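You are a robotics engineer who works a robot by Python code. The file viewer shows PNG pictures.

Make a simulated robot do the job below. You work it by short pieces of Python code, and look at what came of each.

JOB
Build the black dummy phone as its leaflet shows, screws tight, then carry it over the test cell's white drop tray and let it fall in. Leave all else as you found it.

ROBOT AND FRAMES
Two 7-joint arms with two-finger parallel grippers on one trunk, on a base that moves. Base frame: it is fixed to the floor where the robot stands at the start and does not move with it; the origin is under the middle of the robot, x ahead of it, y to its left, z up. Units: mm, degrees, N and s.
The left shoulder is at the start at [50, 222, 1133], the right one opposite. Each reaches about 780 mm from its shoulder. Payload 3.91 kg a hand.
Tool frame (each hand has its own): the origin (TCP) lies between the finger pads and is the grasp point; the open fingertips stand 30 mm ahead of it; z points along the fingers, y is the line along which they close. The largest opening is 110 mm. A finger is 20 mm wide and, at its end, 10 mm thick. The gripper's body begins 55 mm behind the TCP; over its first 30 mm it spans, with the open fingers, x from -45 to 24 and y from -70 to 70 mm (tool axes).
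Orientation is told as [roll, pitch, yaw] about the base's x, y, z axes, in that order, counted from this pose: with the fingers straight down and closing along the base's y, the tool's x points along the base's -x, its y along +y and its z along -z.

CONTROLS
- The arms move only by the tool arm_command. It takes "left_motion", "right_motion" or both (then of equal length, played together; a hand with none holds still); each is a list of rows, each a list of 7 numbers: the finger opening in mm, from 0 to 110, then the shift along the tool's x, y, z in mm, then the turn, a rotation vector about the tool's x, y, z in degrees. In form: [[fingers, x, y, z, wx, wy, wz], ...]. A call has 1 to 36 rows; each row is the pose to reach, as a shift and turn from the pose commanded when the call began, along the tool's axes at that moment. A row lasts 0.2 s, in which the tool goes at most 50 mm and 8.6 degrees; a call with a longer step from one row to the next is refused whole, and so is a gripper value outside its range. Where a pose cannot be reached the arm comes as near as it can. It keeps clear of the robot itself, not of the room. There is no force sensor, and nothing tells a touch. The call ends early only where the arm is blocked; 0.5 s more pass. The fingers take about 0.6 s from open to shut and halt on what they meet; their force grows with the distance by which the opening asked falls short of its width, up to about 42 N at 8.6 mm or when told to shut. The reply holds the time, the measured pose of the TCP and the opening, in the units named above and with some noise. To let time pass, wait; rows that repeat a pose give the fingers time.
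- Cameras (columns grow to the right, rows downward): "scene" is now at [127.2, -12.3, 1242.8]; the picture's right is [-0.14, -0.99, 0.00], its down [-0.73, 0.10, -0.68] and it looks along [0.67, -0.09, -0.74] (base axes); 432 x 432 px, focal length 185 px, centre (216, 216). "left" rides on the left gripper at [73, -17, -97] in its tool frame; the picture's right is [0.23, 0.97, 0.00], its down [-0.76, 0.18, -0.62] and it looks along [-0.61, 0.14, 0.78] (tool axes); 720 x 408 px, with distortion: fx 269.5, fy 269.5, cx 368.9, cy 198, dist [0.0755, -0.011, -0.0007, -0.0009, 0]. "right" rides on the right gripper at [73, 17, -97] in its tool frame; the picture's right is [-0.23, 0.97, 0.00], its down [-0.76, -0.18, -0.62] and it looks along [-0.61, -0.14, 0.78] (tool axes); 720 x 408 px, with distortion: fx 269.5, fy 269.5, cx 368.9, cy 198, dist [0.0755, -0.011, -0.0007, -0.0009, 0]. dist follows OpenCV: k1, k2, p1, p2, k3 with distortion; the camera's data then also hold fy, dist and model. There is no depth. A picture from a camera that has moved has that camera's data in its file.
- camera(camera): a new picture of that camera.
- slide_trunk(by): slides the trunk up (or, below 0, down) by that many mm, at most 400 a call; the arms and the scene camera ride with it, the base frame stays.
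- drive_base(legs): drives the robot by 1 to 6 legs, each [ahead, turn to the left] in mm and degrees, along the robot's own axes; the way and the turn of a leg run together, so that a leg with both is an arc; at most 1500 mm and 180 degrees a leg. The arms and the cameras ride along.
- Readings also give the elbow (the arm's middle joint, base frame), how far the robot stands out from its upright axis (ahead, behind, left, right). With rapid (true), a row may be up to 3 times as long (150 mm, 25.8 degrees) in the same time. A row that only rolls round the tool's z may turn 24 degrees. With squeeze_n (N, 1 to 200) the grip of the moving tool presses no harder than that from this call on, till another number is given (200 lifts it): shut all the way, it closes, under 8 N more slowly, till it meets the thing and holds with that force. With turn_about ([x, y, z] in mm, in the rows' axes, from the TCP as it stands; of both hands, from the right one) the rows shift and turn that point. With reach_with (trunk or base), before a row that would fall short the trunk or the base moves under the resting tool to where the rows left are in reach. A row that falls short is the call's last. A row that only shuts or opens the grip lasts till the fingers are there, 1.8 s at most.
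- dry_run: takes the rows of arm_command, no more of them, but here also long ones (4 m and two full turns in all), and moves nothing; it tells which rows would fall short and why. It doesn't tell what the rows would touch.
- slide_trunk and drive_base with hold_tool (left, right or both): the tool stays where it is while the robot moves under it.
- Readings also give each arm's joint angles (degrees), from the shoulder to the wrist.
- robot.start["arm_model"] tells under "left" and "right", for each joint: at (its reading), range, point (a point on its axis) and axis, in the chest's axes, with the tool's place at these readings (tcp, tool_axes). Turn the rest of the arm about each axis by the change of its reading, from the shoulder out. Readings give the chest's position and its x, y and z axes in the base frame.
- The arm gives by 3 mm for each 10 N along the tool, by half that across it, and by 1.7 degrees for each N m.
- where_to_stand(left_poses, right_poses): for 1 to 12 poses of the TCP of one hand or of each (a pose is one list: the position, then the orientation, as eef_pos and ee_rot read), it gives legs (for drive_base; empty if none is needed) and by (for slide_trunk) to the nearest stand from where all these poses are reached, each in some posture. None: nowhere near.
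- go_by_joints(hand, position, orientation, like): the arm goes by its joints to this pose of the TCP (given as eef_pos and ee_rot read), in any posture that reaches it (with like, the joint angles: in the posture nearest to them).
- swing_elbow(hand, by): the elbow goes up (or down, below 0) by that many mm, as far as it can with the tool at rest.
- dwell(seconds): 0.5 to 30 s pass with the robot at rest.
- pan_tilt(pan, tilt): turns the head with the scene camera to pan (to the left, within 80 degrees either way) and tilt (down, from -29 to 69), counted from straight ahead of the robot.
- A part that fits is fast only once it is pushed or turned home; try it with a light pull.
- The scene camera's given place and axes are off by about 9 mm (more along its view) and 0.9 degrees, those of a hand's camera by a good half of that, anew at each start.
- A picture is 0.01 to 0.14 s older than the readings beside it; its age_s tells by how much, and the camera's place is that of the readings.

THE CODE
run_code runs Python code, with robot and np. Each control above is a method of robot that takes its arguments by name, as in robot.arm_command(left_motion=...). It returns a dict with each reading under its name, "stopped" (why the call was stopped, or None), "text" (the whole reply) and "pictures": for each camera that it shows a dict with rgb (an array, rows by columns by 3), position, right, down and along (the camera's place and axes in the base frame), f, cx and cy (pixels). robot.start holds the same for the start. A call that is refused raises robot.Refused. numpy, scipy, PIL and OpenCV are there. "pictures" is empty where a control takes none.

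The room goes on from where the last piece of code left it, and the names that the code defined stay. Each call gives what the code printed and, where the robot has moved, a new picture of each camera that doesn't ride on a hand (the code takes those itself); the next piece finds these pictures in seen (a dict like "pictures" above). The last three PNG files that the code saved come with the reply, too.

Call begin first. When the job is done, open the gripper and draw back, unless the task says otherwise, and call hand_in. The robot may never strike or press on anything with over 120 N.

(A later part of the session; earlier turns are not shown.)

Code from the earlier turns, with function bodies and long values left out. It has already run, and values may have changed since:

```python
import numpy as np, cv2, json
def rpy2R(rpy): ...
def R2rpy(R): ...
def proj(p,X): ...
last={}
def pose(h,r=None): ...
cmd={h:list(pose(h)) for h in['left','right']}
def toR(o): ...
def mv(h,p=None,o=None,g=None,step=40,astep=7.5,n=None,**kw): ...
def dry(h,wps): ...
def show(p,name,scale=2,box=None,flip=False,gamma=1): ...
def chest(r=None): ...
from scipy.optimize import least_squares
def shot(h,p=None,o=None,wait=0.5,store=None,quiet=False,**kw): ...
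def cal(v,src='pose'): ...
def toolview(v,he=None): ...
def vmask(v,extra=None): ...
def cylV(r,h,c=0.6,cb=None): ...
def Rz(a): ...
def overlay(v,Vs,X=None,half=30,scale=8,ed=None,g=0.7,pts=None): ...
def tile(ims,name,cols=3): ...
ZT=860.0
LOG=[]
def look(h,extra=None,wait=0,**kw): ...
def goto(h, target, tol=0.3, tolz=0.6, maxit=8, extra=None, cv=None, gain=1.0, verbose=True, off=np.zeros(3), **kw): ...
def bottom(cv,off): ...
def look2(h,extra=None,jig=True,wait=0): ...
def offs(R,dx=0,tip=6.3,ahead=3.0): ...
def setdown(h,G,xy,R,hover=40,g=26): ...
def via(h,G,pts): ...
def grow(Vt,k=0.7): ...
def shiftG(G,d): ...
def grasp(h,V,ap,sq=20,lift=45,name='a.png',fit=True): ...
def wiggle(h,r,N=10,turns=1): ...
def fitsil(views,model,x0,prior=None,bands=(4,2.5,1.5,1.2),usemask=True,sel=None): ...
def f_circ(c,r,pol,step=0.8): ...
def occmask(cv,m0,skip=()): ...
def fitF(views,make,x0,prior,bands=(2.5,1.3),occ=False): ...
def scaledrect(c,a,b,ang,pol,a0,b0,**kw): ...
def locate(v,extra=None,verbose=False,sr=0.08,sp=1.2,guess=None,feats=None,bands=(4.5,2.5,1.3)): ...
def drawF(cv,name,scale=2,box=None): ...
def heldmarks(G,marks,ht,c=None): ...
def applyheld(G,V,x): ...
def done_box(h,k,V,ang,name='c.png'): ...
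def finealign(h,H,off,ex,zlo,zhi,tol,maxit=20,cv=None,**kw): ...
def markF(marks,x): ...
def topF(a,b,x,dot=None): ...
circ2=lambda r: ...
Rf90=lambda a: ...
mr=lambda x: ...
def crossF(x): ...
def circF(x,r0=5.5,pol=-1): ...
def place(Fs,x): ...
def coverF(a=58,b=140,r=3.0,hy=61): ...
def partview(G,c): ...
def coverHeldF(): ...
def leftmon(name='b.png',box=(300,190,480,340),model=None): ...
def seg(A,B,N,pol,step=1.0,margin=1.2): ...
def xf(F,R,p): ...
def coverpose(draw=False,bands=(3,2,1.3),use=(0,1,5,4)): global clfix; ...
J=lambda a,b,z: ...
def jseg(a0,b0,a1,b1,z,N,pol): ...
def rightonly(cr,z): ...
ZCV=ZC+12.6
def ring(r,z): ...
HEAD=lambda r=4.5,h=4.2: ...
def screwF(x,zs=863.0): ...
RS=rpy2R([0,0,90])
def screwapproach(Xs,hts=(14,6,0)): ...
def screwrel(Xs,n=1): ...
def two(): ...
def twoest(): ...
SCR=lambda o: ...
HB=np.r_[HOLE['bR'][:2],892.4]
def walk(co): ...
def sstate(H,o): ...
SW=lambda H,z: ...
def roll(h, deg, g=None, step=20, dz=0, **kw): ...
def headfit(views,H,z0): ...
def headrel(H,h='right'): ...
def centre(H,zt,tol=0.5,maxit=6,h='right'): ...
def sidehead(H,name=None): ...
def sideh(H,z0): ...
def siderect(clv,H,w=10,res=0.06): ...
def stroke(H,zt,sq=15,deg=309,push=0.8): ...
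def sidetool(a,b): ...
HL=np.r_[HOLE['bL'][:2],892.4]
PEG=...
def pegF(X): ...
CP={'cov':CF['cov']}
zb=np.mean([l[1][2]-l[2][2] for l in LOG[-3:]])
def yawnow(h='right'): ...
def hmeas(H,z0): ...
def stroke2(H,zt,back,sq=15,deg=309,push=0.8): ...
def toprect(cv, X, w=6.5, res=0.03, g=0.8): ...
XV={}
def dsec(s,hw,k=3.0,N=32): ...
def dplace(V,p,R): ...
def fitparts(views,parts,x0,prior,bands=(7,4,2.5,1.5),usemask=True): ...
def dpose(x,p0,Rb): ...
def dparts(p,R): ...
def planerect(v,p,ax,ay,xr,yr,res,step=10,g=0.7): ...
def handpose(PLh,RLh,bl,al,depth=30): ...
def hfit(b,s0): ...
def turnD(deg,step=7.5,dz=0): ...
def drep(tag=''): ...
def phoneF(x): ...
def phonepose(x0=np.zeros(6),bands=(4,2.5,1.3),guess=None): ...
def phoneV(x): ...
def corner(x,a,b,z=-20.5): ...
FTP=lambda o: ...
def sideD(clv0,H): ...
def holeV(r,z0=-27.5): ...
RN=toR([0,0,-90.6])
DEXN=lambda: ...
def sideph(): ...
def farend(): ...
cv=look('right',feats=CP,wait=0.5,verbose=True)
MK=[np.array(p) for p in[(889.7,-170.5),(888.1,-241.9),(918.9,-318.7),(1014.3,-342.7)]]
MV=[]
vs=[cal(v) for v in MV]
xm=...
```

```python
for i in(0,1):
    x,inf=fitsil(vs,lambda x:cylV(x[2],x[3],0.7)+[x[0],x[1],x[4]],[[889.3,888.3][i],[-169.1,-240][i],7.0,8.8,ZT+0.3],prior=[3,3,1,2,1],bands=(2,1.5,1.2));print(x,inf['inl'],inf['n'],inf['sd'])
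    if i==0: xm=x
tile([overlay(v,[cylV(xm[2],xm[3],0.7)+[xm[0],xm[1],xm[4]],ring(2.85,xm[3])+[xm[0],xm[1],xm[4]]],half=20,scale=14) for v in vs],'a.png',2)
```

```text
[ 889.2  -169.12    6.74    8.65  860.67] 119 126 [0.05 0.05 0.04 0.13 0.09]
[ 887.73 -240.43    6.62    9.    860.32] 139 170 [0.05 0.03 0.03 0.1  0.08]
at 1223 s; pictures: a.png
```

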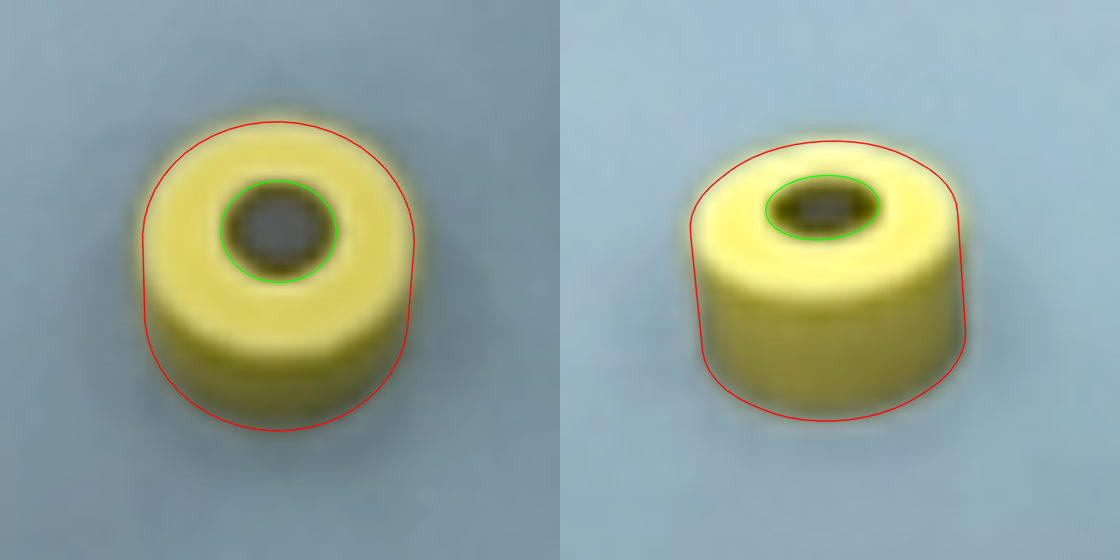

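```python
MKV=cylV(6.75,9.0,0.7)
def dotfind(v,X,rad=22):
    u,w=proj(v,X)[0];a=v['rgb'].astype(float);Y=((a[...,0]+a[...,1])/2-a[...,2])>45
    n,lab,stt,cen=cv2.connectedComponentsWithStats(Y.astype(np.uint8))
    k=min((i for i in range(1,n) if stt[i,4]>40),key=lambda i:np.hypot(*(cen[i]-[u,w])));assert np.hypot(*(cen[k]-[u,w]))<rad,(cen[k],u,w)
    m=np.zeros(Y.shape,np.uint8);cv2.fillConvexPoly(m,cv2.convexHull(np.argwhere(lab==k)[:,::-1].astype(np.int32)),1);m=cv2.erode(m,np.ones((3,3),np.uint8))
    q=np.argwhere((m>0)&~Y);return q[:,::-1].mean(0)
def dotfit(v,X):
    uv=dotfind(v,X);x0=least_squares(lambda d:proj(v,np.r_[d,X[2]])[0]-uv,X[:2]).x
    x,inf=fitF([v],lambda x:[f_circ([x[0],x[1],X[2]],2.75,1,0.5)],x0,[2,2],bands=(2,1.3));return np.r_[x,X[2]],inf
def mapproach(X,R,od,hts=(25,10,0),tol=0.7,h='right'):
    X=np.array([X[0],X[1],ZT+0.3]);bias=np.zeros(3)
    for k,dz in enumerate(hts):
        for it in range(4 if k==len(hts)-1 else 1):
            assert mv(h,X+[0,0,dz]-R@od+bias,R,step=20);cv=look2(h,jig=False)
            D,inf=dotfit(cv,X+[0,0,9]);X[:2]=D[:2];p,Rt=cv['tool'];e=X+[0,0,dz]-(p+Rt@od)
            bias+=0.7*(cmd[h][0]+R@od-(p+Rt@od)-bias);print(' dz',dz,'part',X,'e',e,'pts',inf['inl'],inf['n'])
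            if np.linalg.norm(e[:2])<tol and abs(e[2])<tol*1.2: break
    return dict(X=X,a=0,cv=cv,e=e,ims=[overlay(cv,MKV+X,half=45,scale=6,ed=inf['ed'][0])],bias=bias)
odm=np.array([0,0,33.0])
mv('right',[860,-200,940],RS,g=28)
ap=mapproach([889.2,-169.1],RS,odm)
G=grasp('right',MKV,ap,sq=20,lift=40,fit=False);print(G['off'])
```

```text
dz 25 part [ 889.71 -169.62  860.3 ] e [ 0.4   1.14 -0.72] pts 34 34
 dz 10 part [ 890.22 -169.15  860.3 ] e [ 0.6   0.41 -0.59] pts 34 34
 dz 0 part [ 889.82 -169.67  860.3 ] e [ 1.16 -0.59  0.46] pts 34 34
 dz 0 part [ 889.78 -169.18  860.3 ] e [ 0.19 -0.13 -1.4 ] pts 33 34
 dz 0 part [ 889.76 -169.28  860.3 ] e [ 0.14 -0.31 -1.4 ] pts 34 34
 dz 0 part [ 890.26 -169.16  860.3 ] e [ 0.09  0.42 -0.02] pts 34 34
off before closing [-0.42 -0.09 33.02]
opening 13.0
[-0.42  0.2  33.02]
at 1232 s; pictures: scene, a.png
```

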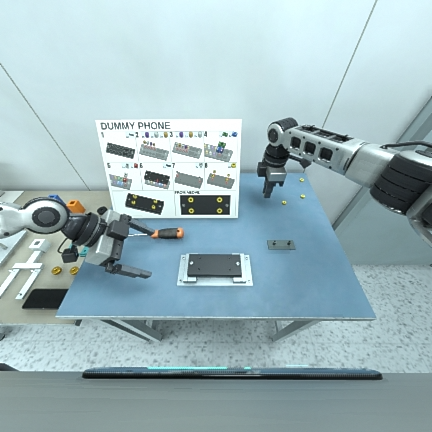

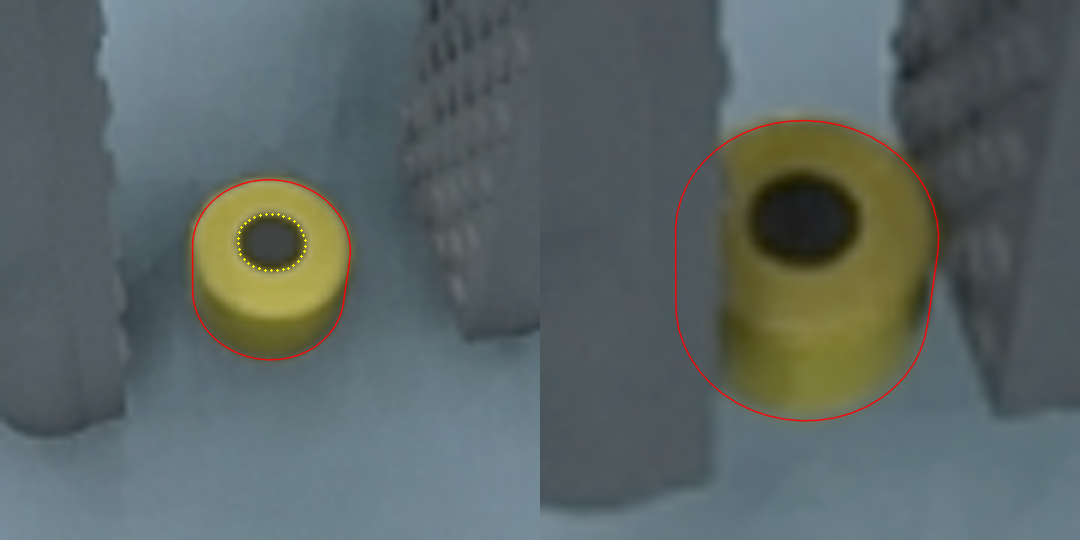

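```python
PM=np.array([680,85,965.])
mv('right',[800,-170,955],RS);mv('right',[700,-20,965],RS)
camL=cal(shot('left',wait=0,quiet=True))['position'];d=camL-PM;yw=np.degrees(np.arctan2(d[1],d[0]))-90;print(camL,yw)
ims=[]
for y in (yw+90,yw):
    assert mv('right',PM,[0,0,y]);a=shot('left',wait=0.5,quiet=True);b=shot('right',wait=0,quiet=True);ims.append(sidetool(a,b))
t=dry('right',[(PM+[0,15,-10],[0,-60,yw+90])]);print(t);assert 'every row' in t
mv('right',PM+[0,15,-10],[0,-60,yw+90]);a=shot('left',wait=0.5,quiet=True);b=shot('right',wait=0,quiet=True)
p,R=b['pose'];ims.append(planerect(cal(a),p+R@G['off'],R[:,1],R[:,0],(-16,16),(-15,15),0.07,step=5,g=0.55))
tile(ims,'a.png',3)
mv('right',[680,50,965],RS)
```

```text
[617.29 292.31 979.04] 16.829869451404903
u in tool [0. 1. 0.]
u in tool [ 1.  0. -0.]
every row is in reach
at 1245 s; pictures: scene, a.png
```

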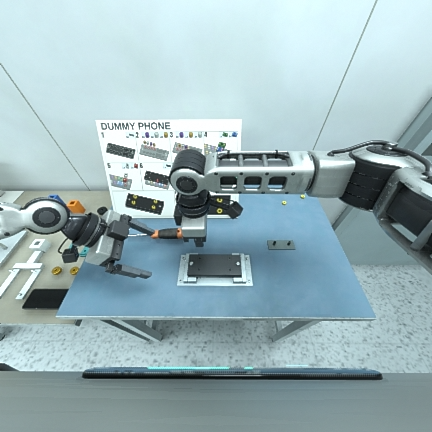

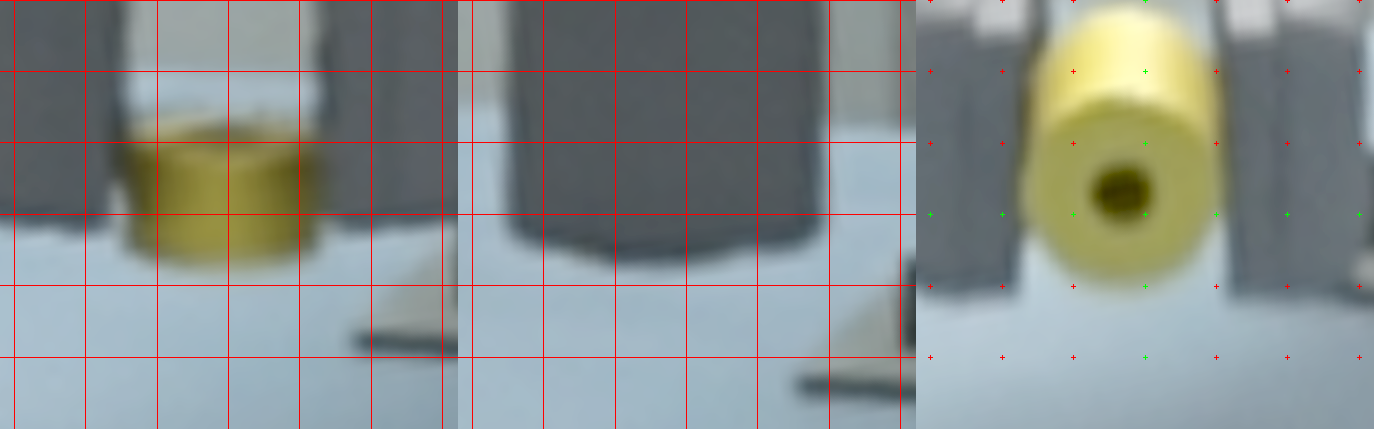

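```python
def heldoff(G):
    c=shot('right',wait=0,quiet=True);tv=toolview(c);tv['mask']=np.ones((408,720),np.uint8);z=G['off'][2]-9
    Fd=lambda x:[f_circ([x[0],x[1],z],2.75,1,0.5)]
    x,inf=fitF([tv],Fd,G['off'][:2],[2,2],bands=(3,2,1.3));print('dot in hand',x,inf['inl'],inf['n']);return x
def mstate(G,H,feats):
    cv=look('right',[grow(G['Vt'])],feats=feats);b=bottom(cv,G['off'])-H;over=cv['tool'][0][2]+zb-cmd['right'][0][2]
    print('   b',b,'over %.1f'%over,'inl',cv['inl'],cv['nf'],'open',last['right_opening']);return cv,b,over
def pegfeats(skip): return {k:f for k,f in CP.items() if k[1:] not in skip}
def malign(G,k,R,done):
    global zb
    H=PEG[k]+[0,0,4.0];fe=pegfeats(done+[k]);ex_=[grow(G['Vt'])]
    assert mv('right',H+[0,0,14]-R@G['off'],R,step=25)
    cv,e=goto('right',H+[0,0,6],tol=0.9,tolz=1,extra=ex_,off=G['off'],maxit=3,feats=fe,verbose=False);print('mid',e,cv['inl'],cv['nf'],R2rpy(cv['tool'][1]));assert cv['inl']>50
    cv,e=goto('right',H+[0,0,1.6],tol=0.35,tolz=0.7,extra=ex_,off=G['off'],maxit=8,cv=cv,feats=fe,verbose=False);print('low',e,cv['inl'],cv['nf'],cv['sd'])
    zb=np.mean([l[1][2]-l[2][2] for l in LOG[-4:]]);return H,fe,cv,e
def mdown(G,H,fe,e,maxit=12):
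    b=-e+[0,0,1.6];over=0;nw=0
    for k in range(maxit):
        if over>1.3 and b[2]>-1.2:
            nw+=1;wiggle('right',min(0.5+0.3*nw,1.7));print('  wiggle',nw)
        else:
            lat=np.clip(-b[:2]*0.6,-0.7,0.7) if b[2]>-0.8 else [0,0]
            mv('right',cmd['right'][0]+[lat[0],lat[1],-1.0])
        cv,b,over=mstate(G,H,fe)
        if b[2]<-1.2 and over>1.5 or b[2]<-3.6: break
    return cv,b,over
mv('right',g=0,n=2,squeeze_n=200);x=heldoff(G);shiftG(G,np.r_[x-G['off'][:2],0])
mv('left',[655,155,938],[0,-42,-82])
DONE=[];H,fe,cv,e=malign(G,'LF',toR([0,0,89.4]),DONE)
cl=shot('left',wait=0,quiet=True);clv=locate(cl,feats=CP,verbose=True);p,Rt=cv['tool']
tile([overlay(cv,[dplace(G['Vt'],p,Rt)],half=70,scale=5,ed=(np.concatenate([q[2] for q in cv['ed']]),)),overlay(clv,[dplace(G['Vt'],p,Rt),cylV(2,4,0)+PEG['LF']],half=25,scale=14)],'a.png',2)
```

```text
dot in hand [-0.57  0.3 ] 34 34
mid [-0.28 -0.46 -0.21] 117 121 [ 0.1   0.33 89.6 ]
low [-0.16  0.27  0.63] 118 120 [0.06 0.16 0.1 ]
loc [652.28 158.33 937.18] [  0.26 -42.1  -81.9 ] vs meas [ 0.13  2.85 -0.22  0.11 -0.03  0.14] n 229 199 med 0.07 sd [0.11 0.32 0.14] {'cov': 192, 'pLF': 13, 'pLN': 12, 'pRN': 12}
at 1251 s; pictures: scene, a.png
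```

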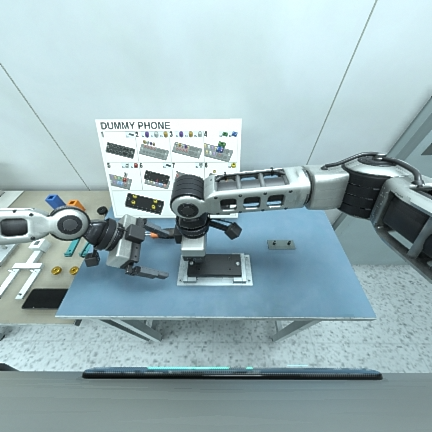

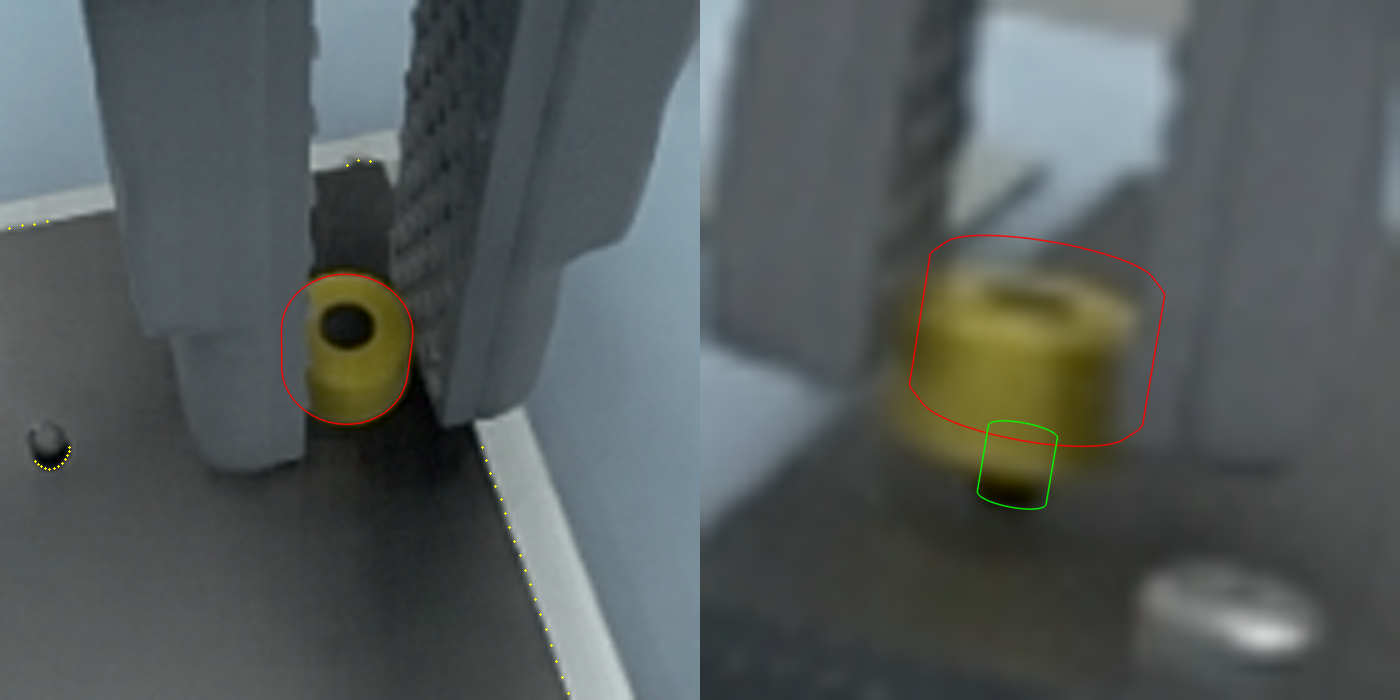

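```python
def sideM(clv0,P_,w=14):
    c=shot('left',wait=0,quiet=True);v=dict(clv0);v['rgb']=c['rgb']
    for k in('g32','f32'): v.pop(k,None)
    d=v['position']-P_;d[2]=0;d/=np.linalg.norm(d);u=np.cross([0,0,1],d);O=np.r_[P_[:2],ZCV]+d*6.6
    im=planerect(v,O,u,np.array([0,0,-1.]),(-w,w),(-18,4),0.08,step=5,g=0.6)
    zs=np.arange(-3,16,0.1);us=np.arange(-2,2.01,0.5)
    X=O+us[None,:,None]*u+zs[:,None,None]*np.array([0,0,1.]);q=proj(v,X.reshape(-1,3)).reshape(len(zs),len(us),2).astype(np.float32)
    a=cv2.remap(v['rgb'].astype(np.float32),q[...,0],q[...,1],cv2.INTER_CUBIC).mean(1);Y=(a[:,0]+a[:,1])/2-a[:,2]
    i=np.argmax(Y>0.5*np.percentile(Y,70)) if np.percentile(Y,70)>15 else 0
    return im,zs[i]
MI=[]
def mrep():
    im,gap=sideM(clv,H);MI.append(im);cv,b,over=mstate(G,H,fe);print('     side gap %.1f'%gap);return cv,b,over,gap
cv,b,over,gap=mrep()
for k in range(7):
    mv('right',cmd['right'][0]+[0,0,-1.0]);cv,b,over,gap=mrep()
    if over>2.0: break
tile(MI,'a.png',4)
```

```text
b [ 0.16 -0.26  0.97] over -0.6 inl 118 120 open 12.8
     side gap 3.1
   b [ 0.91 -0.21  0.8 ] over 0.3 inl 113 120 open 12.8
     side gap 2.9
   b [ 1.06 -0.16  0.76] over 1.2 inl 118 119 open 12.8
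     side gap 2.9
   b [ 1.1  -0.19  0.63] over 2.1 inl 116 118 open 12.8
     side gap 2.6
at 1252 s; pictures: scene, a.png
```

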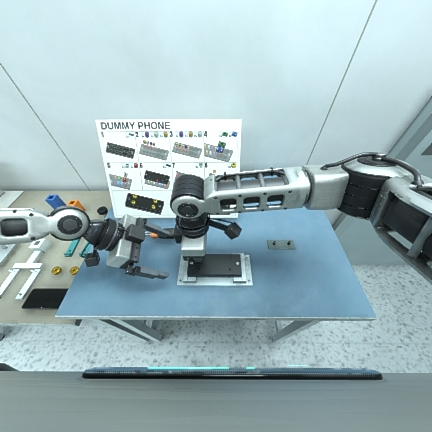

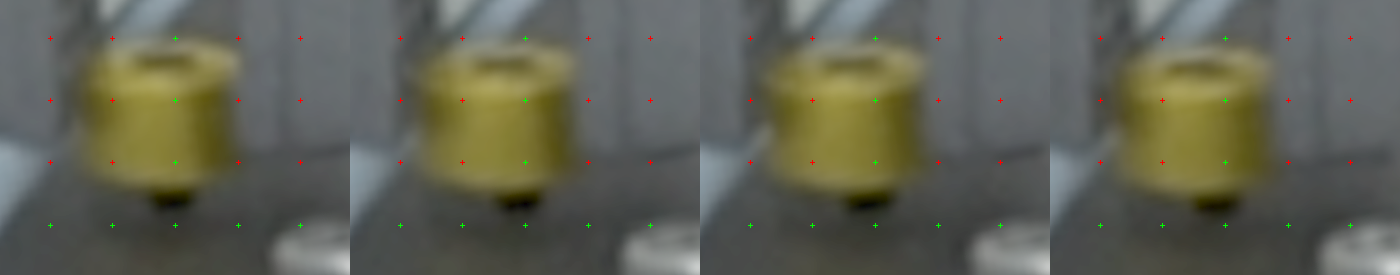

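```python
BI=np.array([-0.6,-0.4,0.8])
mv('right',cmd['right'][0]+[0,0,3.8]);MI=[]
H=PEG['LF']+[0,0,4.0]+BI
cv,e=goto('right',H+[0,0,1.0],tol=0.35,tolz=0.7,extra=[grow(G['Vt'])],off=G['off'],maxit=8,feats=fe,verbose=False);print(e)
def mseek(e,maxit=12):
    b=-e+[0,0,1.0];over=0;nw=0
    for k in range(maxit):
        if over>1.0 and b[2]>-1.0:
            nw+=1;wiggle('right',min(0.6+0.3*nw,1.8));print('  wiggle',nw)
        else:
            lat=np.clip(-b[:2]*0.6,-0.7,0.7) if b[2]>-0.8 else [0,0]
            mv('right',cmd['right'][0]+[lat[0],lat[1],-1.0])
        cv,b,over,gap=mrep()
        if b[2]<-1.0 and over>1.5 or b[2]<-3.6: break
    return cv,b,over,gap
cv,b,over,gap=mseek(e)
tile(MI[-8:],'a.png',4)
```

```text
[-0.17  0.16 -0.34]
   b [ 0.11 -0.19  0.41] over -0.1 inl 116 120 open 12.8
     side gap 3.3
   b [-0.78  0.06 -0.07] over 0.4 inl 117 121 open 12.8
     side gap 2.7
   b [-0.54  0.62  0.01] over 1.5 inl 112 120 open 12.8
     side gap 2.6
  wiggle 1
   b [ 0.34  0.85 -0.14] over 1.3 inl 111 119 open 12.8
     side gap 2.4
  wiggle 2
   b [ 0.27 -0.26 -2.6 ] over -1.1 inl 118 120 open 12.8
     side gap 0.4
   b [ 0.16 -0.17 -2.57] over -0.1 inl 113 120 open 12.8
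     side gap 0.0
   b [-0.01 -0.14 -2.63] over 0.8 inl 115 121 open 12.8
     side gap -0.2
   b [-0.07 -0.11 -3.02] over 1.4 inl 116 119 open 12.8
     side gap -0.7
   b [ 0.16 -0.1  -3.83] over 1.6 inl 115 120 open 12.8
     side gap -2.6
at 1262 s; pictures: scene, a.png
```

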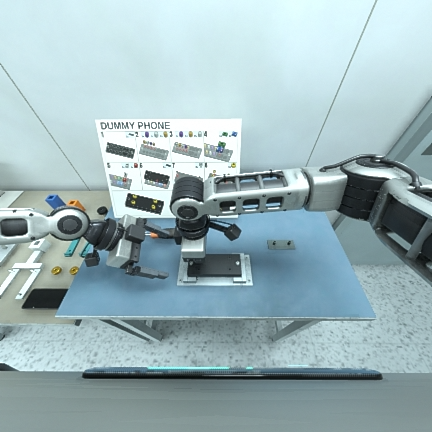

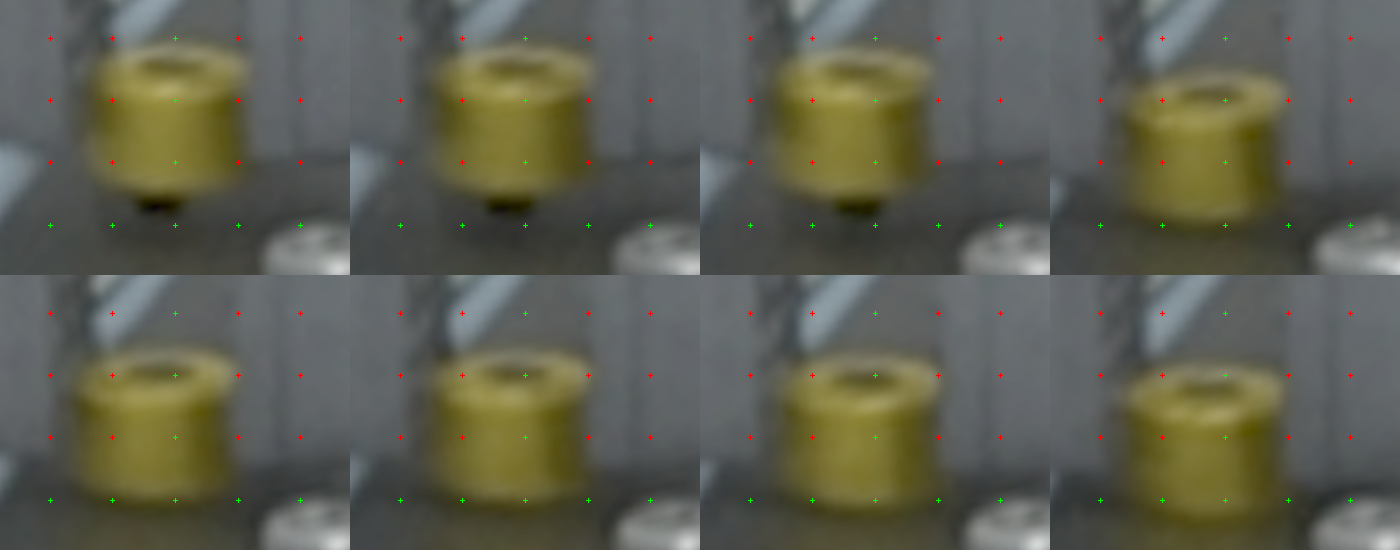

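```python
def mpress(over,target=6.0):
    for k in range(6):
        mv('right',cmd['right'][0]+[0,0,-min(1.6,max(0.9,target-over))]);cv,b,over,gap=mrep()
        if over>target-0.6: break
    return b,over
def mpull(over,lift=1.8):
    mv('right',cmd['right'][0]+[0,0,over],step=2);cv0,b0,o0,gap=mrep();z0=pose('right')[0][2]
    mv('right',cmd['right'][0]+[0,0,lift+max(0,o0)],step=1);cv1,b1,o1,gap=mrep();z1=pose('right')[0][2]
    print('pull: hand rose %.1f, relative to cover %.1f'%(z1-z0,b1[2]-b0[2]))
    return b0,b1
MI=[]
b,over=mpress(over);b0,b1=mpull(over)
tile(MI[-4:],'a.png',4)
```

```text
b [ 0.22 -0.25 -3.82] over 3.2 inl 114 120 open 12.8
     side gap -2.7
   b [ 0.24 -0.25 -3.84] over 4.8 inl 116 120 open 12.8
     side gap -3.0
   b [ 0.24 -0.23 -3.86] over 6.0 inl 117 120 open 12.8
     side gap -3.0
   b [ 0.26 -0.29 -3.8 ] over 0.1 inl 115 120 open 12.8
     side gap -3.0
   b [ 0.39 -0.83 -3.57] over -1.6 inl 113 120 open 12.8
     side gap -3.0
pull: hand rose 1.2, relative to cover 0.2
at 1265 s; pictures: scene, a.png
```

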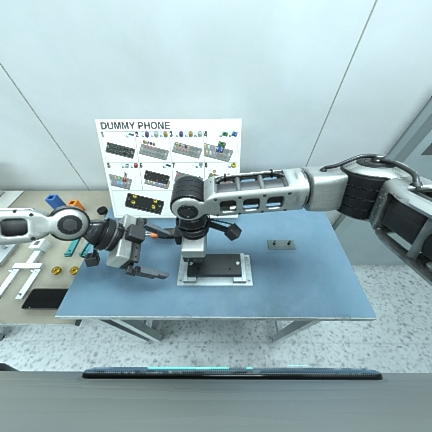

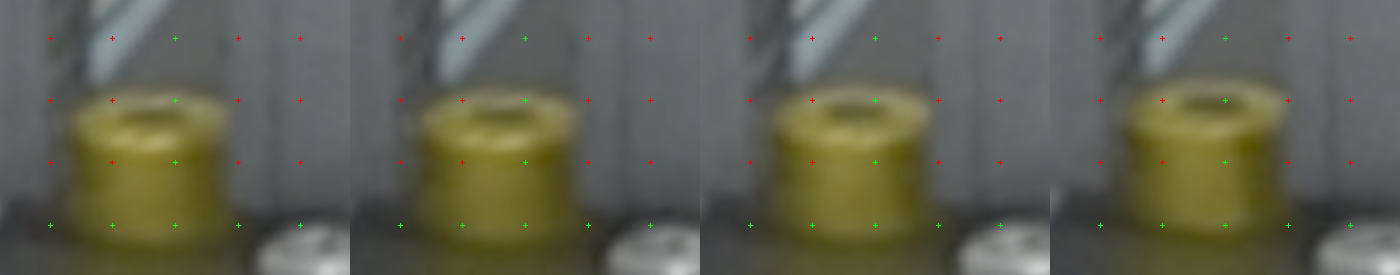

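```python
mv('right',cmd['right'][0]+[0,0,1.3],step=1);cv,b,o1,gap=mrep();imA=sideph()
mv('right',cmd['right'][0]+[0,0,-4.3],step=1);cv,b,o1,gap=mrep();imB=sideph()
tile([imA,imB],'a.png',2);tile(MI[-3:],'b.png',3)
```

```text
b [ 0.4  -0.84 -3.53] over -2.8 inl 116 120 open 12.8
     side gap -2.5
   b [ 0.43 -0.83 -3.7 ] over 1.3 inl 113 120 open 12.8
     side gap -2.2
at 1267 s; pictures: scene, c.png, a.png, b.png
```

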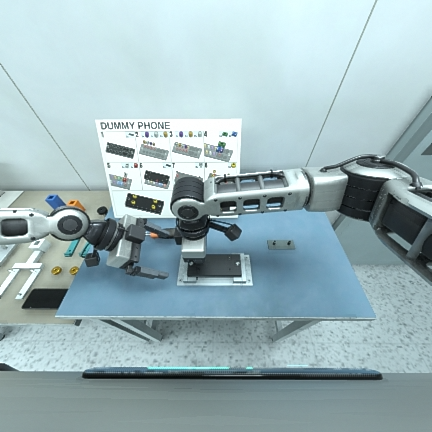

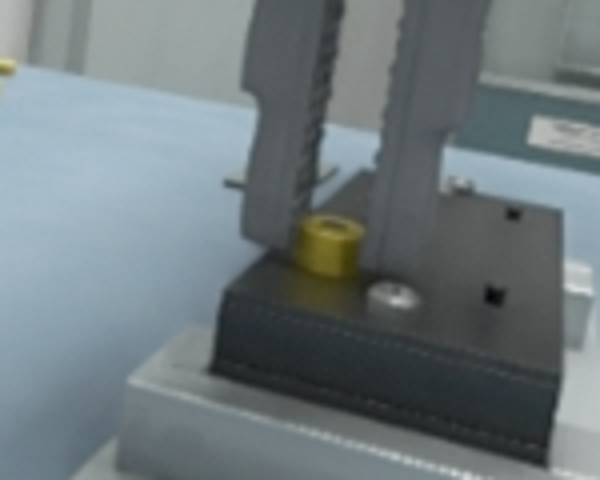

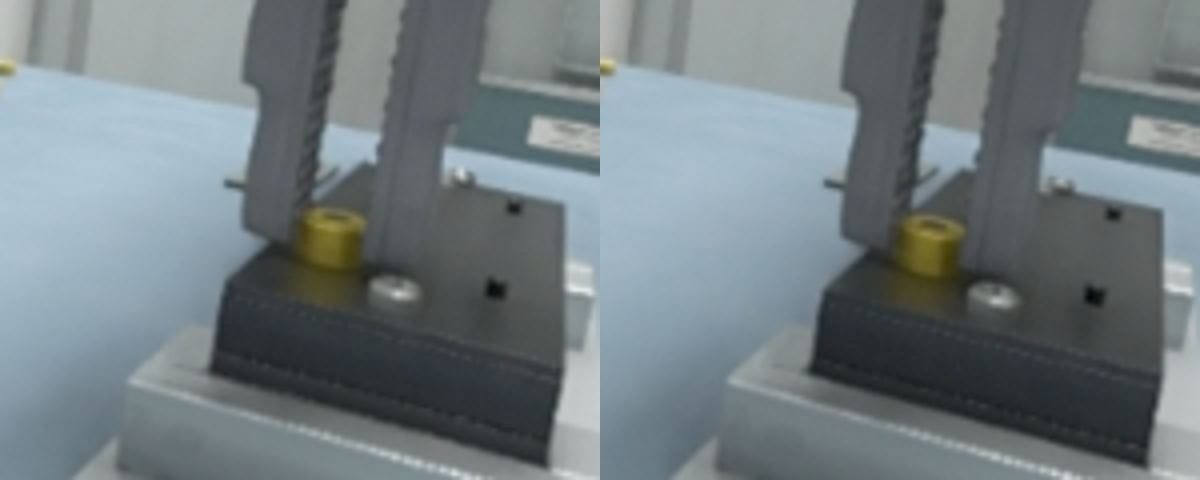

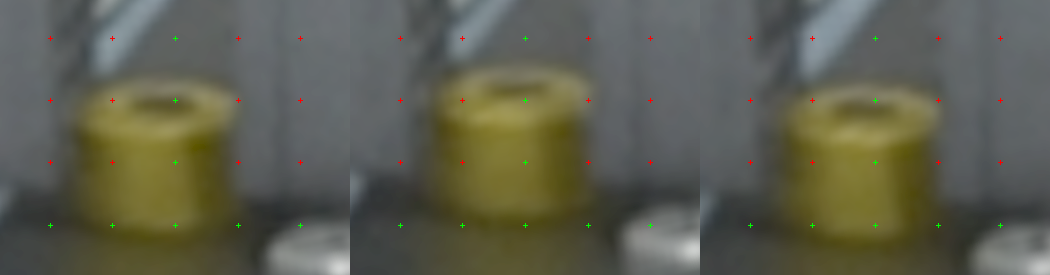

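```python
def mrelease():
    mv('right',cmd['right'][0]+[0,0,-2.0],step=1);mv('right',cmd['right'][0]+[0,0,2.7],step=1.5)
    mv('right',g=17,n=2);print('open',last['right_opening']);mv('right',cmd['right'][0]+[0,0,12],step=4);mv('right',cmd['right'][0]+[0,0,30],g=28,step=15)
mrelease();DONE=['LF'];imA=sideph()
mv('right',[720,-60,965],RS);mv('right',[800,-200,955],RS);mv('right',[865,-245,935],RS)
ap=mapproach([887.7,-240.4],RS,odm)
G=grasp('right',MKV,ap,sq=20,lift=40,fit=False,name='b.png');print(G['off'])
mv('right',g=0,n=2,squeeze_n=200);x=heldoff(G);shiftG(G,np.r_[x-G['off'][:2],0]);tile([imA],'a.png',1)
```

```text
open 16.6
 dz 25 part [ 889.11 -241.82  860.3 ] e [ 1.54 -1.53 -2.79] pts 34 34
 dz 10 part [ 888.16 -241.39  860.3 ] e [-0.34  0.14  0.2 ] pts 34 34
 dz 0 part [ 888.23 -242.03  860.3 ] e [-0.28  0.57  0.43] pts 34 34
off before closing [-0.57  0.28 32.56]
opening 12.9
[-0.57  0.2  32.56]
dot in hand [-0.66  0.32] 34 34
at 1280 s; pictures: scene, c.png, b.png, a.png
```

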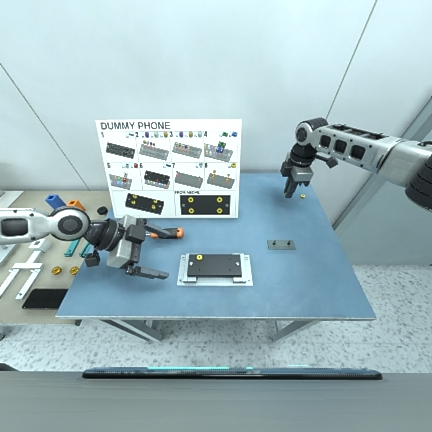

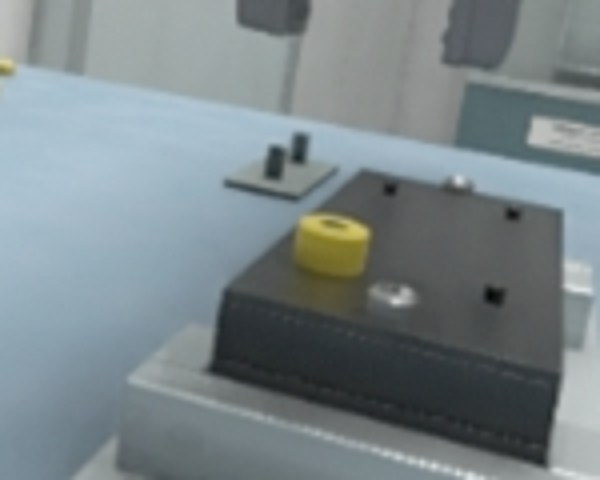

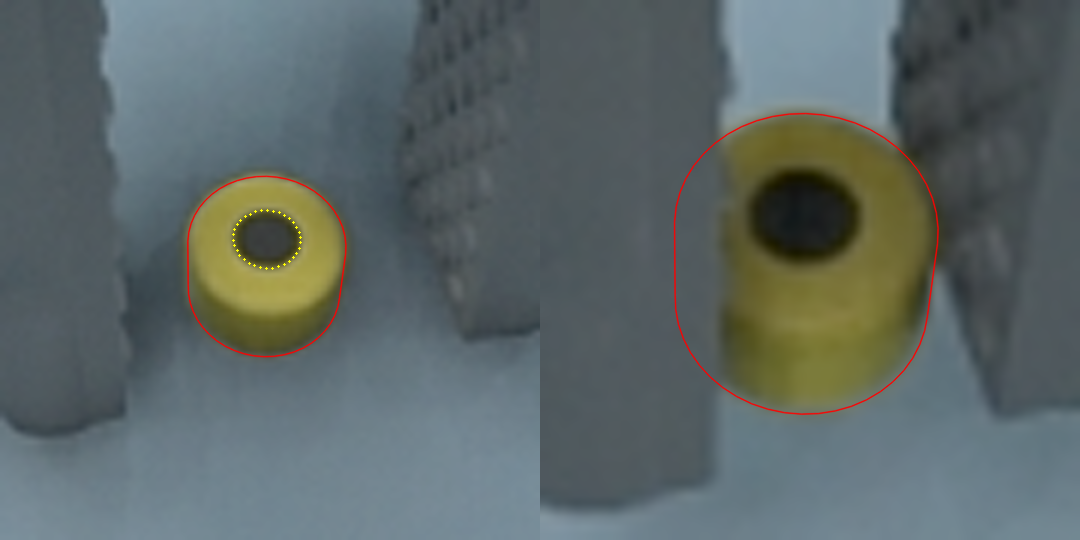

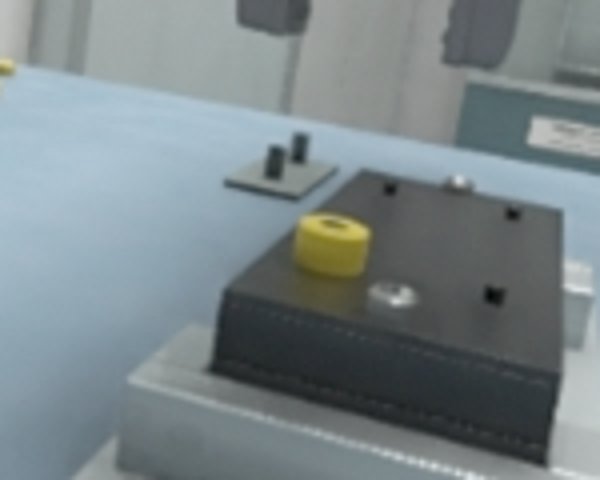

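```python
def pegfeats(skip,done=None):
    f={k:F_ for k,F_ in CP.items() if k[1:] not in skip}
    for k in DONE:
        F_=f_circ(PEG[k]+[0,0,9.0],2.75,1,0.6);F_['top']=True;F_['small']=False;f['d'+k]=F_
    return f
def mplace(k,R,bi):
    global H,fe,zb,MI,clv
    MI=[];H=PEG[k]+[0,0,4.0]+bi;fe=pegfeats(DONE+[k]);ex_=[grow(G['Vt'])]
    t=dry('right',[(H+[0,0,25]-R@G['off'],R),(H-R@G['off'],R)]);assert 'every row' in t,t
    assert mv('right',H+[0,0,25]-R@G['off'],R,step=35);mv('right',H+[0,0,11]-R@G['off'],R,step=12)
    cl=shot('left',wait=0.5,quiet=True);clv=locate(cl,feats=fe,verbose=True)
    cv,e=goto('right',H+[0,0,6],tol=0.9,tolz=1,extra=ex_,off=G['off'],maxit=3,feats=fe,verbose=False);print('mid',e,cv['inl'],cv['nf'],R2rpy(cv['tool'][1]),cv['sd']);assert cv['inl']>50
    cv,e=goto('right',H+[0,0,1.5],tol=0.35,tolz=0.7,extra=ex_,off=G['off'],maxit=8,cv=cv,feats=fe,verbose=False);print('low',e,cv['inl'],cv['nf'],cv['sd'])
    zb=np.mean([l[1][2]-l[2][2] for l in LOG[-4:]]);mrep()
    return mseek(e-[0,0,0.5],maxit=16)
BI=np.array([-0.5,-0.5,0.8])
mv('right',[800,-200,955],RS);mv('right',[700,-30,965],RS)
cv,b,over,gap=mplace('LN',toR([0,0,89.4]),BI)
tile(MI[:2]+MI[-6:],'a.png',4)
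```

```text
loc [652.9  154.53 938.01] [  0.51 -41.76 -82.31] vs meas [ 0.87 -0.69 -0.49  0.54 -0.01 -0.24] n 239 189 med 0.12 sd [0.12 0.35 0.16] {'cov': 199, 'pRF': 12, 'dLF': 28}
mid [-1.26 -2.37  2.32] 66 67 [-0.01  0.29 89.11] [0.38 0.4  0.75]
low [-0.11 -0.11 -0.02] 56 56 [0.59 0.85 1.15]
   b [0.11 0.1  1.51] over -0.3 inl 56 56 open 12.4
     side gap 4.6
   b [0.1  0.33 0.05] over -0.8 inl 57 57 open 12.4
     side gap 3.6
   b [ 0.45  0.51 -1.17] over -1.0 inl 57 57 open 12.4
     side gap 2.7
   b [ 0.34  0.3  -1.95] over -0.8 inl 56 56 open 12.4
     side gap 1.8
   b [-0.04 -0.05 -2.44] over -0.3 inl 57 57 open 12.4
     side gap 0.4
   b [-0.2   0.18 -3.07] over 0.1 inl 57 57 open 12.4
     side gap 0.0
   b [ 0.25  0.55 -4.08] over 0.1 inl 57 57 open 12.4
     side gap -3.0
at 1292 s; pictures: scene, a.png
```

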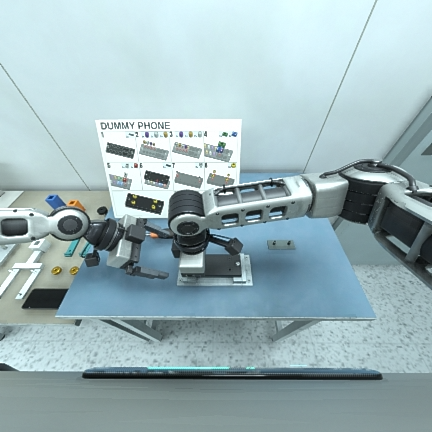

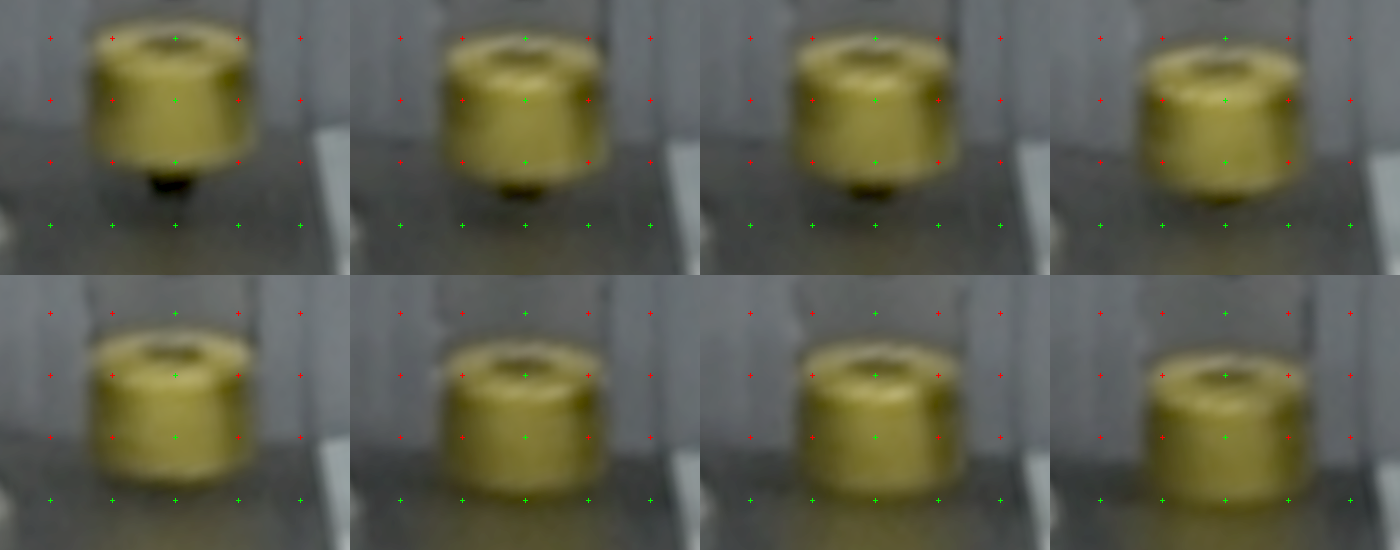

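```python
MI=[]
b,over=mpress(over);imB=sideph()
mv('right',cmd['right'][0]+[0,0,over],step=2);mrep();mv('right',cmd['right'][0]+[0,0,2.4],step=1);mrep();imA=sideph()
mv('right',cmd['right'][0]+[0,0,-3.7],step=1);mrep()
mrelease();DONE=['LF','LN'];imC=sideph()
tile([imB,imA,imC],'a.png',3);tile(MI[-4:],'b.png',4)
```

```text
b [ 0.36  0.24 -4.03] over 1.7 inl 56 56 open 12.4
     side gap -3.0
   b [ 0.35  0.25 -4.03] over 3.3 inl 56 56 open 12.4
     side gap -2.3
   b [ 0.42  0.32 -4.1 ] over 4.9 inl 56 56 open 12.4
     side gap -3.0
   b [ 0.42  0.31 -4.1 ] over 6.0 inl 56 56 open 12.4
     side gap -3.0
   b [ 0.4   0.22 -3.97] over 0.1 inl 56 56 open 12.4
     side gap -3.0
   b [-0.24 -1.09 -2.56] over -0.9 inl 57 57 open 12.4
     side gap -3.0
   b [-0.16 -0.91 -2.75] over 2.6 inl 57 57 open 12.4
     side gap -2.7
open 17.4
at 1299 s; pictures: scene, c.png, a.png, b.png
```

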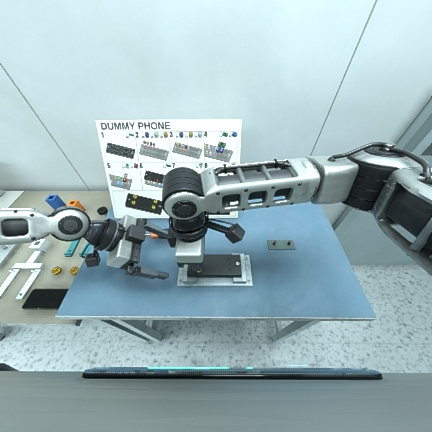

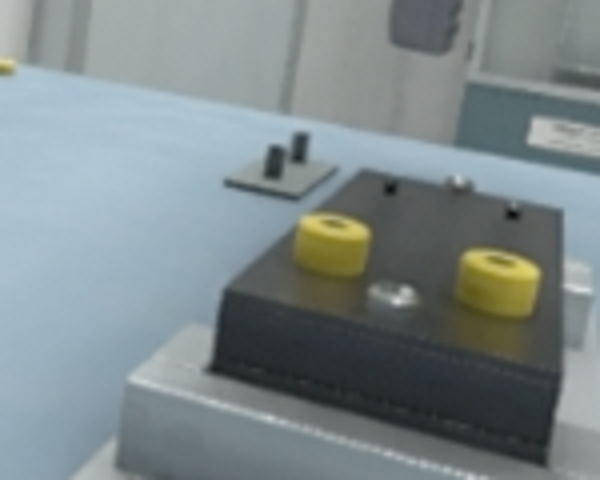

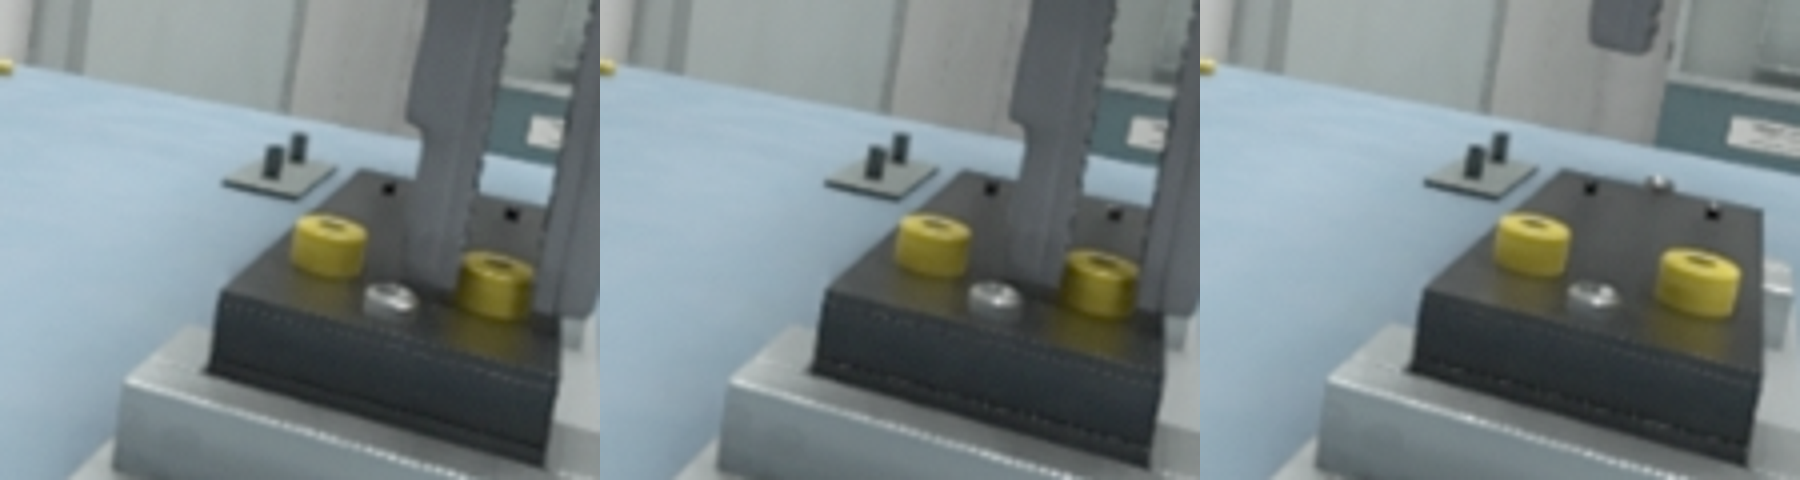

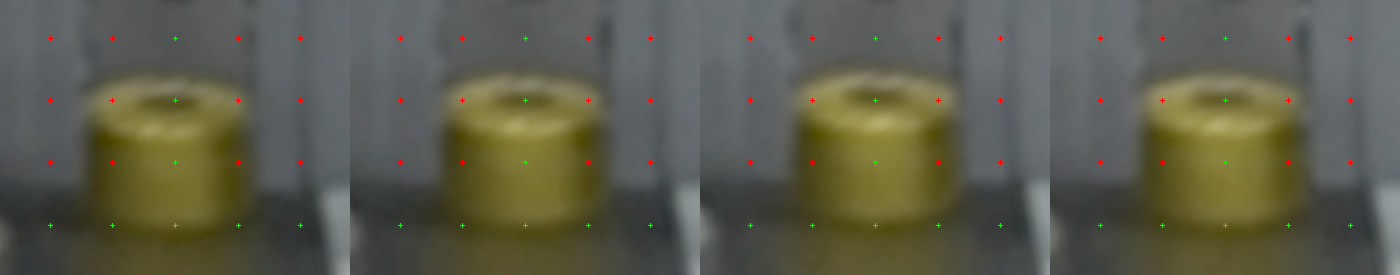

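```python
mv('right',[700,-40,970],RS);mv('right',[740,-140,965],[0,0,30],g=28)
for m,tl in((MK[2],18),(MK[3],32),(MK[3],38)):
    Rg=rpy2R([0,-tl,-10]);od=offs(Rg,tip=2.5,ahead=2.0);Xg=np.array([m[0],m[1],860.3])
    print(tl,dry('right',[([850,-260,960],Rg),(Xg+[0,0,35]-Rg@od,Rg),(Xg-Rg@od,Rg)]))
```

```text
18 every row is in reach
32 every row is in reach
38 every row is in reach
at 1303 s; pictures: scene
```

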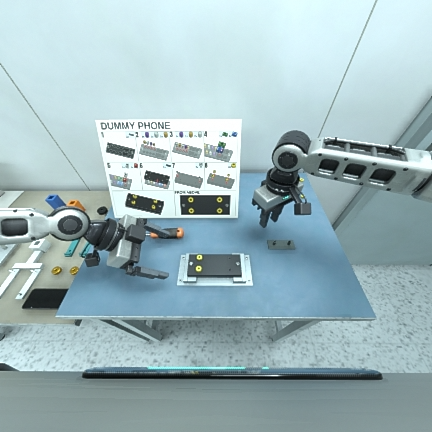

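```python
SM=np.array([800,-150.])
def mferry(m,tl,yaw=-10):
    Rg=rpy2R([0,-tl,yaw]);od=offs(Rg,tip=2.6,ahead=2.0)
    assert mv('right',[850,-260,955],Rg,g=28)
    ap=mapproach(m,Rg,od,hts=(30,10,0),tol=0.9)
    G_=grasp('right',MKV,ap,sq=20,lift=35,fit=False,name='b.png');assert 11.5<last['right_opening']<14
    via('right',G_,[([860,-230,905],Rg),([SM[0],SM[1],900],Rg)])
    b=setdown('right',G_,SM,Rg,hover=25,g=28)
    mv('right',[b[0],b[1]-15,945],RS)
    ap=mapproach(b[:2],RS,odm,hts=(22,8,0))
    G_=grasp('right',MKV,ap,sq=20,lift=45,fit=False,name='a.png');assert 11.5<last['right_opening']<14
    mv('right',g=0,n=2,squeeze_n=200);x=heldoff(G_);shiftG(G_,np.r_[x-G_['off'][:2],0]);print(G_['off']);return G_
G=mferry(MK[2],18)
```

```text
dz 30 part [ 918.83 -317.36  860.3 ] e [ 0.37  2.48 -2.68] pts 34 34
 dz 10 part [ 918.88 -317.79  860.3 ] e [-1.45  0.76  0.59] pts 34 34
 dz 0 part [ 918.29 -317.84  860.3 ] e [-0.23 -0.73 -0.52] pts 34 34
off before closing [ 8.76 -0.75 33.56]
opening 12.6
set down at [ 798.89 -149.1   860.43]
 dz 22 part [ 800.88 -151.42  860.3 ] e [ 2.15  0.24 -2.61] pts 34 34
 dz 8 part [ 800.44 -150.08  860.3 ] e [ 1.76  0.25 -0.78] pts 34 34
 dz 0 part [ 799.64 -151.03  860.3 ] e [ 0.81 -0.97  1.66] pts 34 34
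 dz 0 part [ 800.7  -150.86  860.3 ] e [ 0.21  0.29 -0.75] pts 34 34
off before closing [-0.3  -0.21 33.75]
opening 13.2
dot in hand [-0.13  0.25] 32 34
[-0.13  0.25 33.75]
at 1326 s; pictures: scene, b.png, a.png
```

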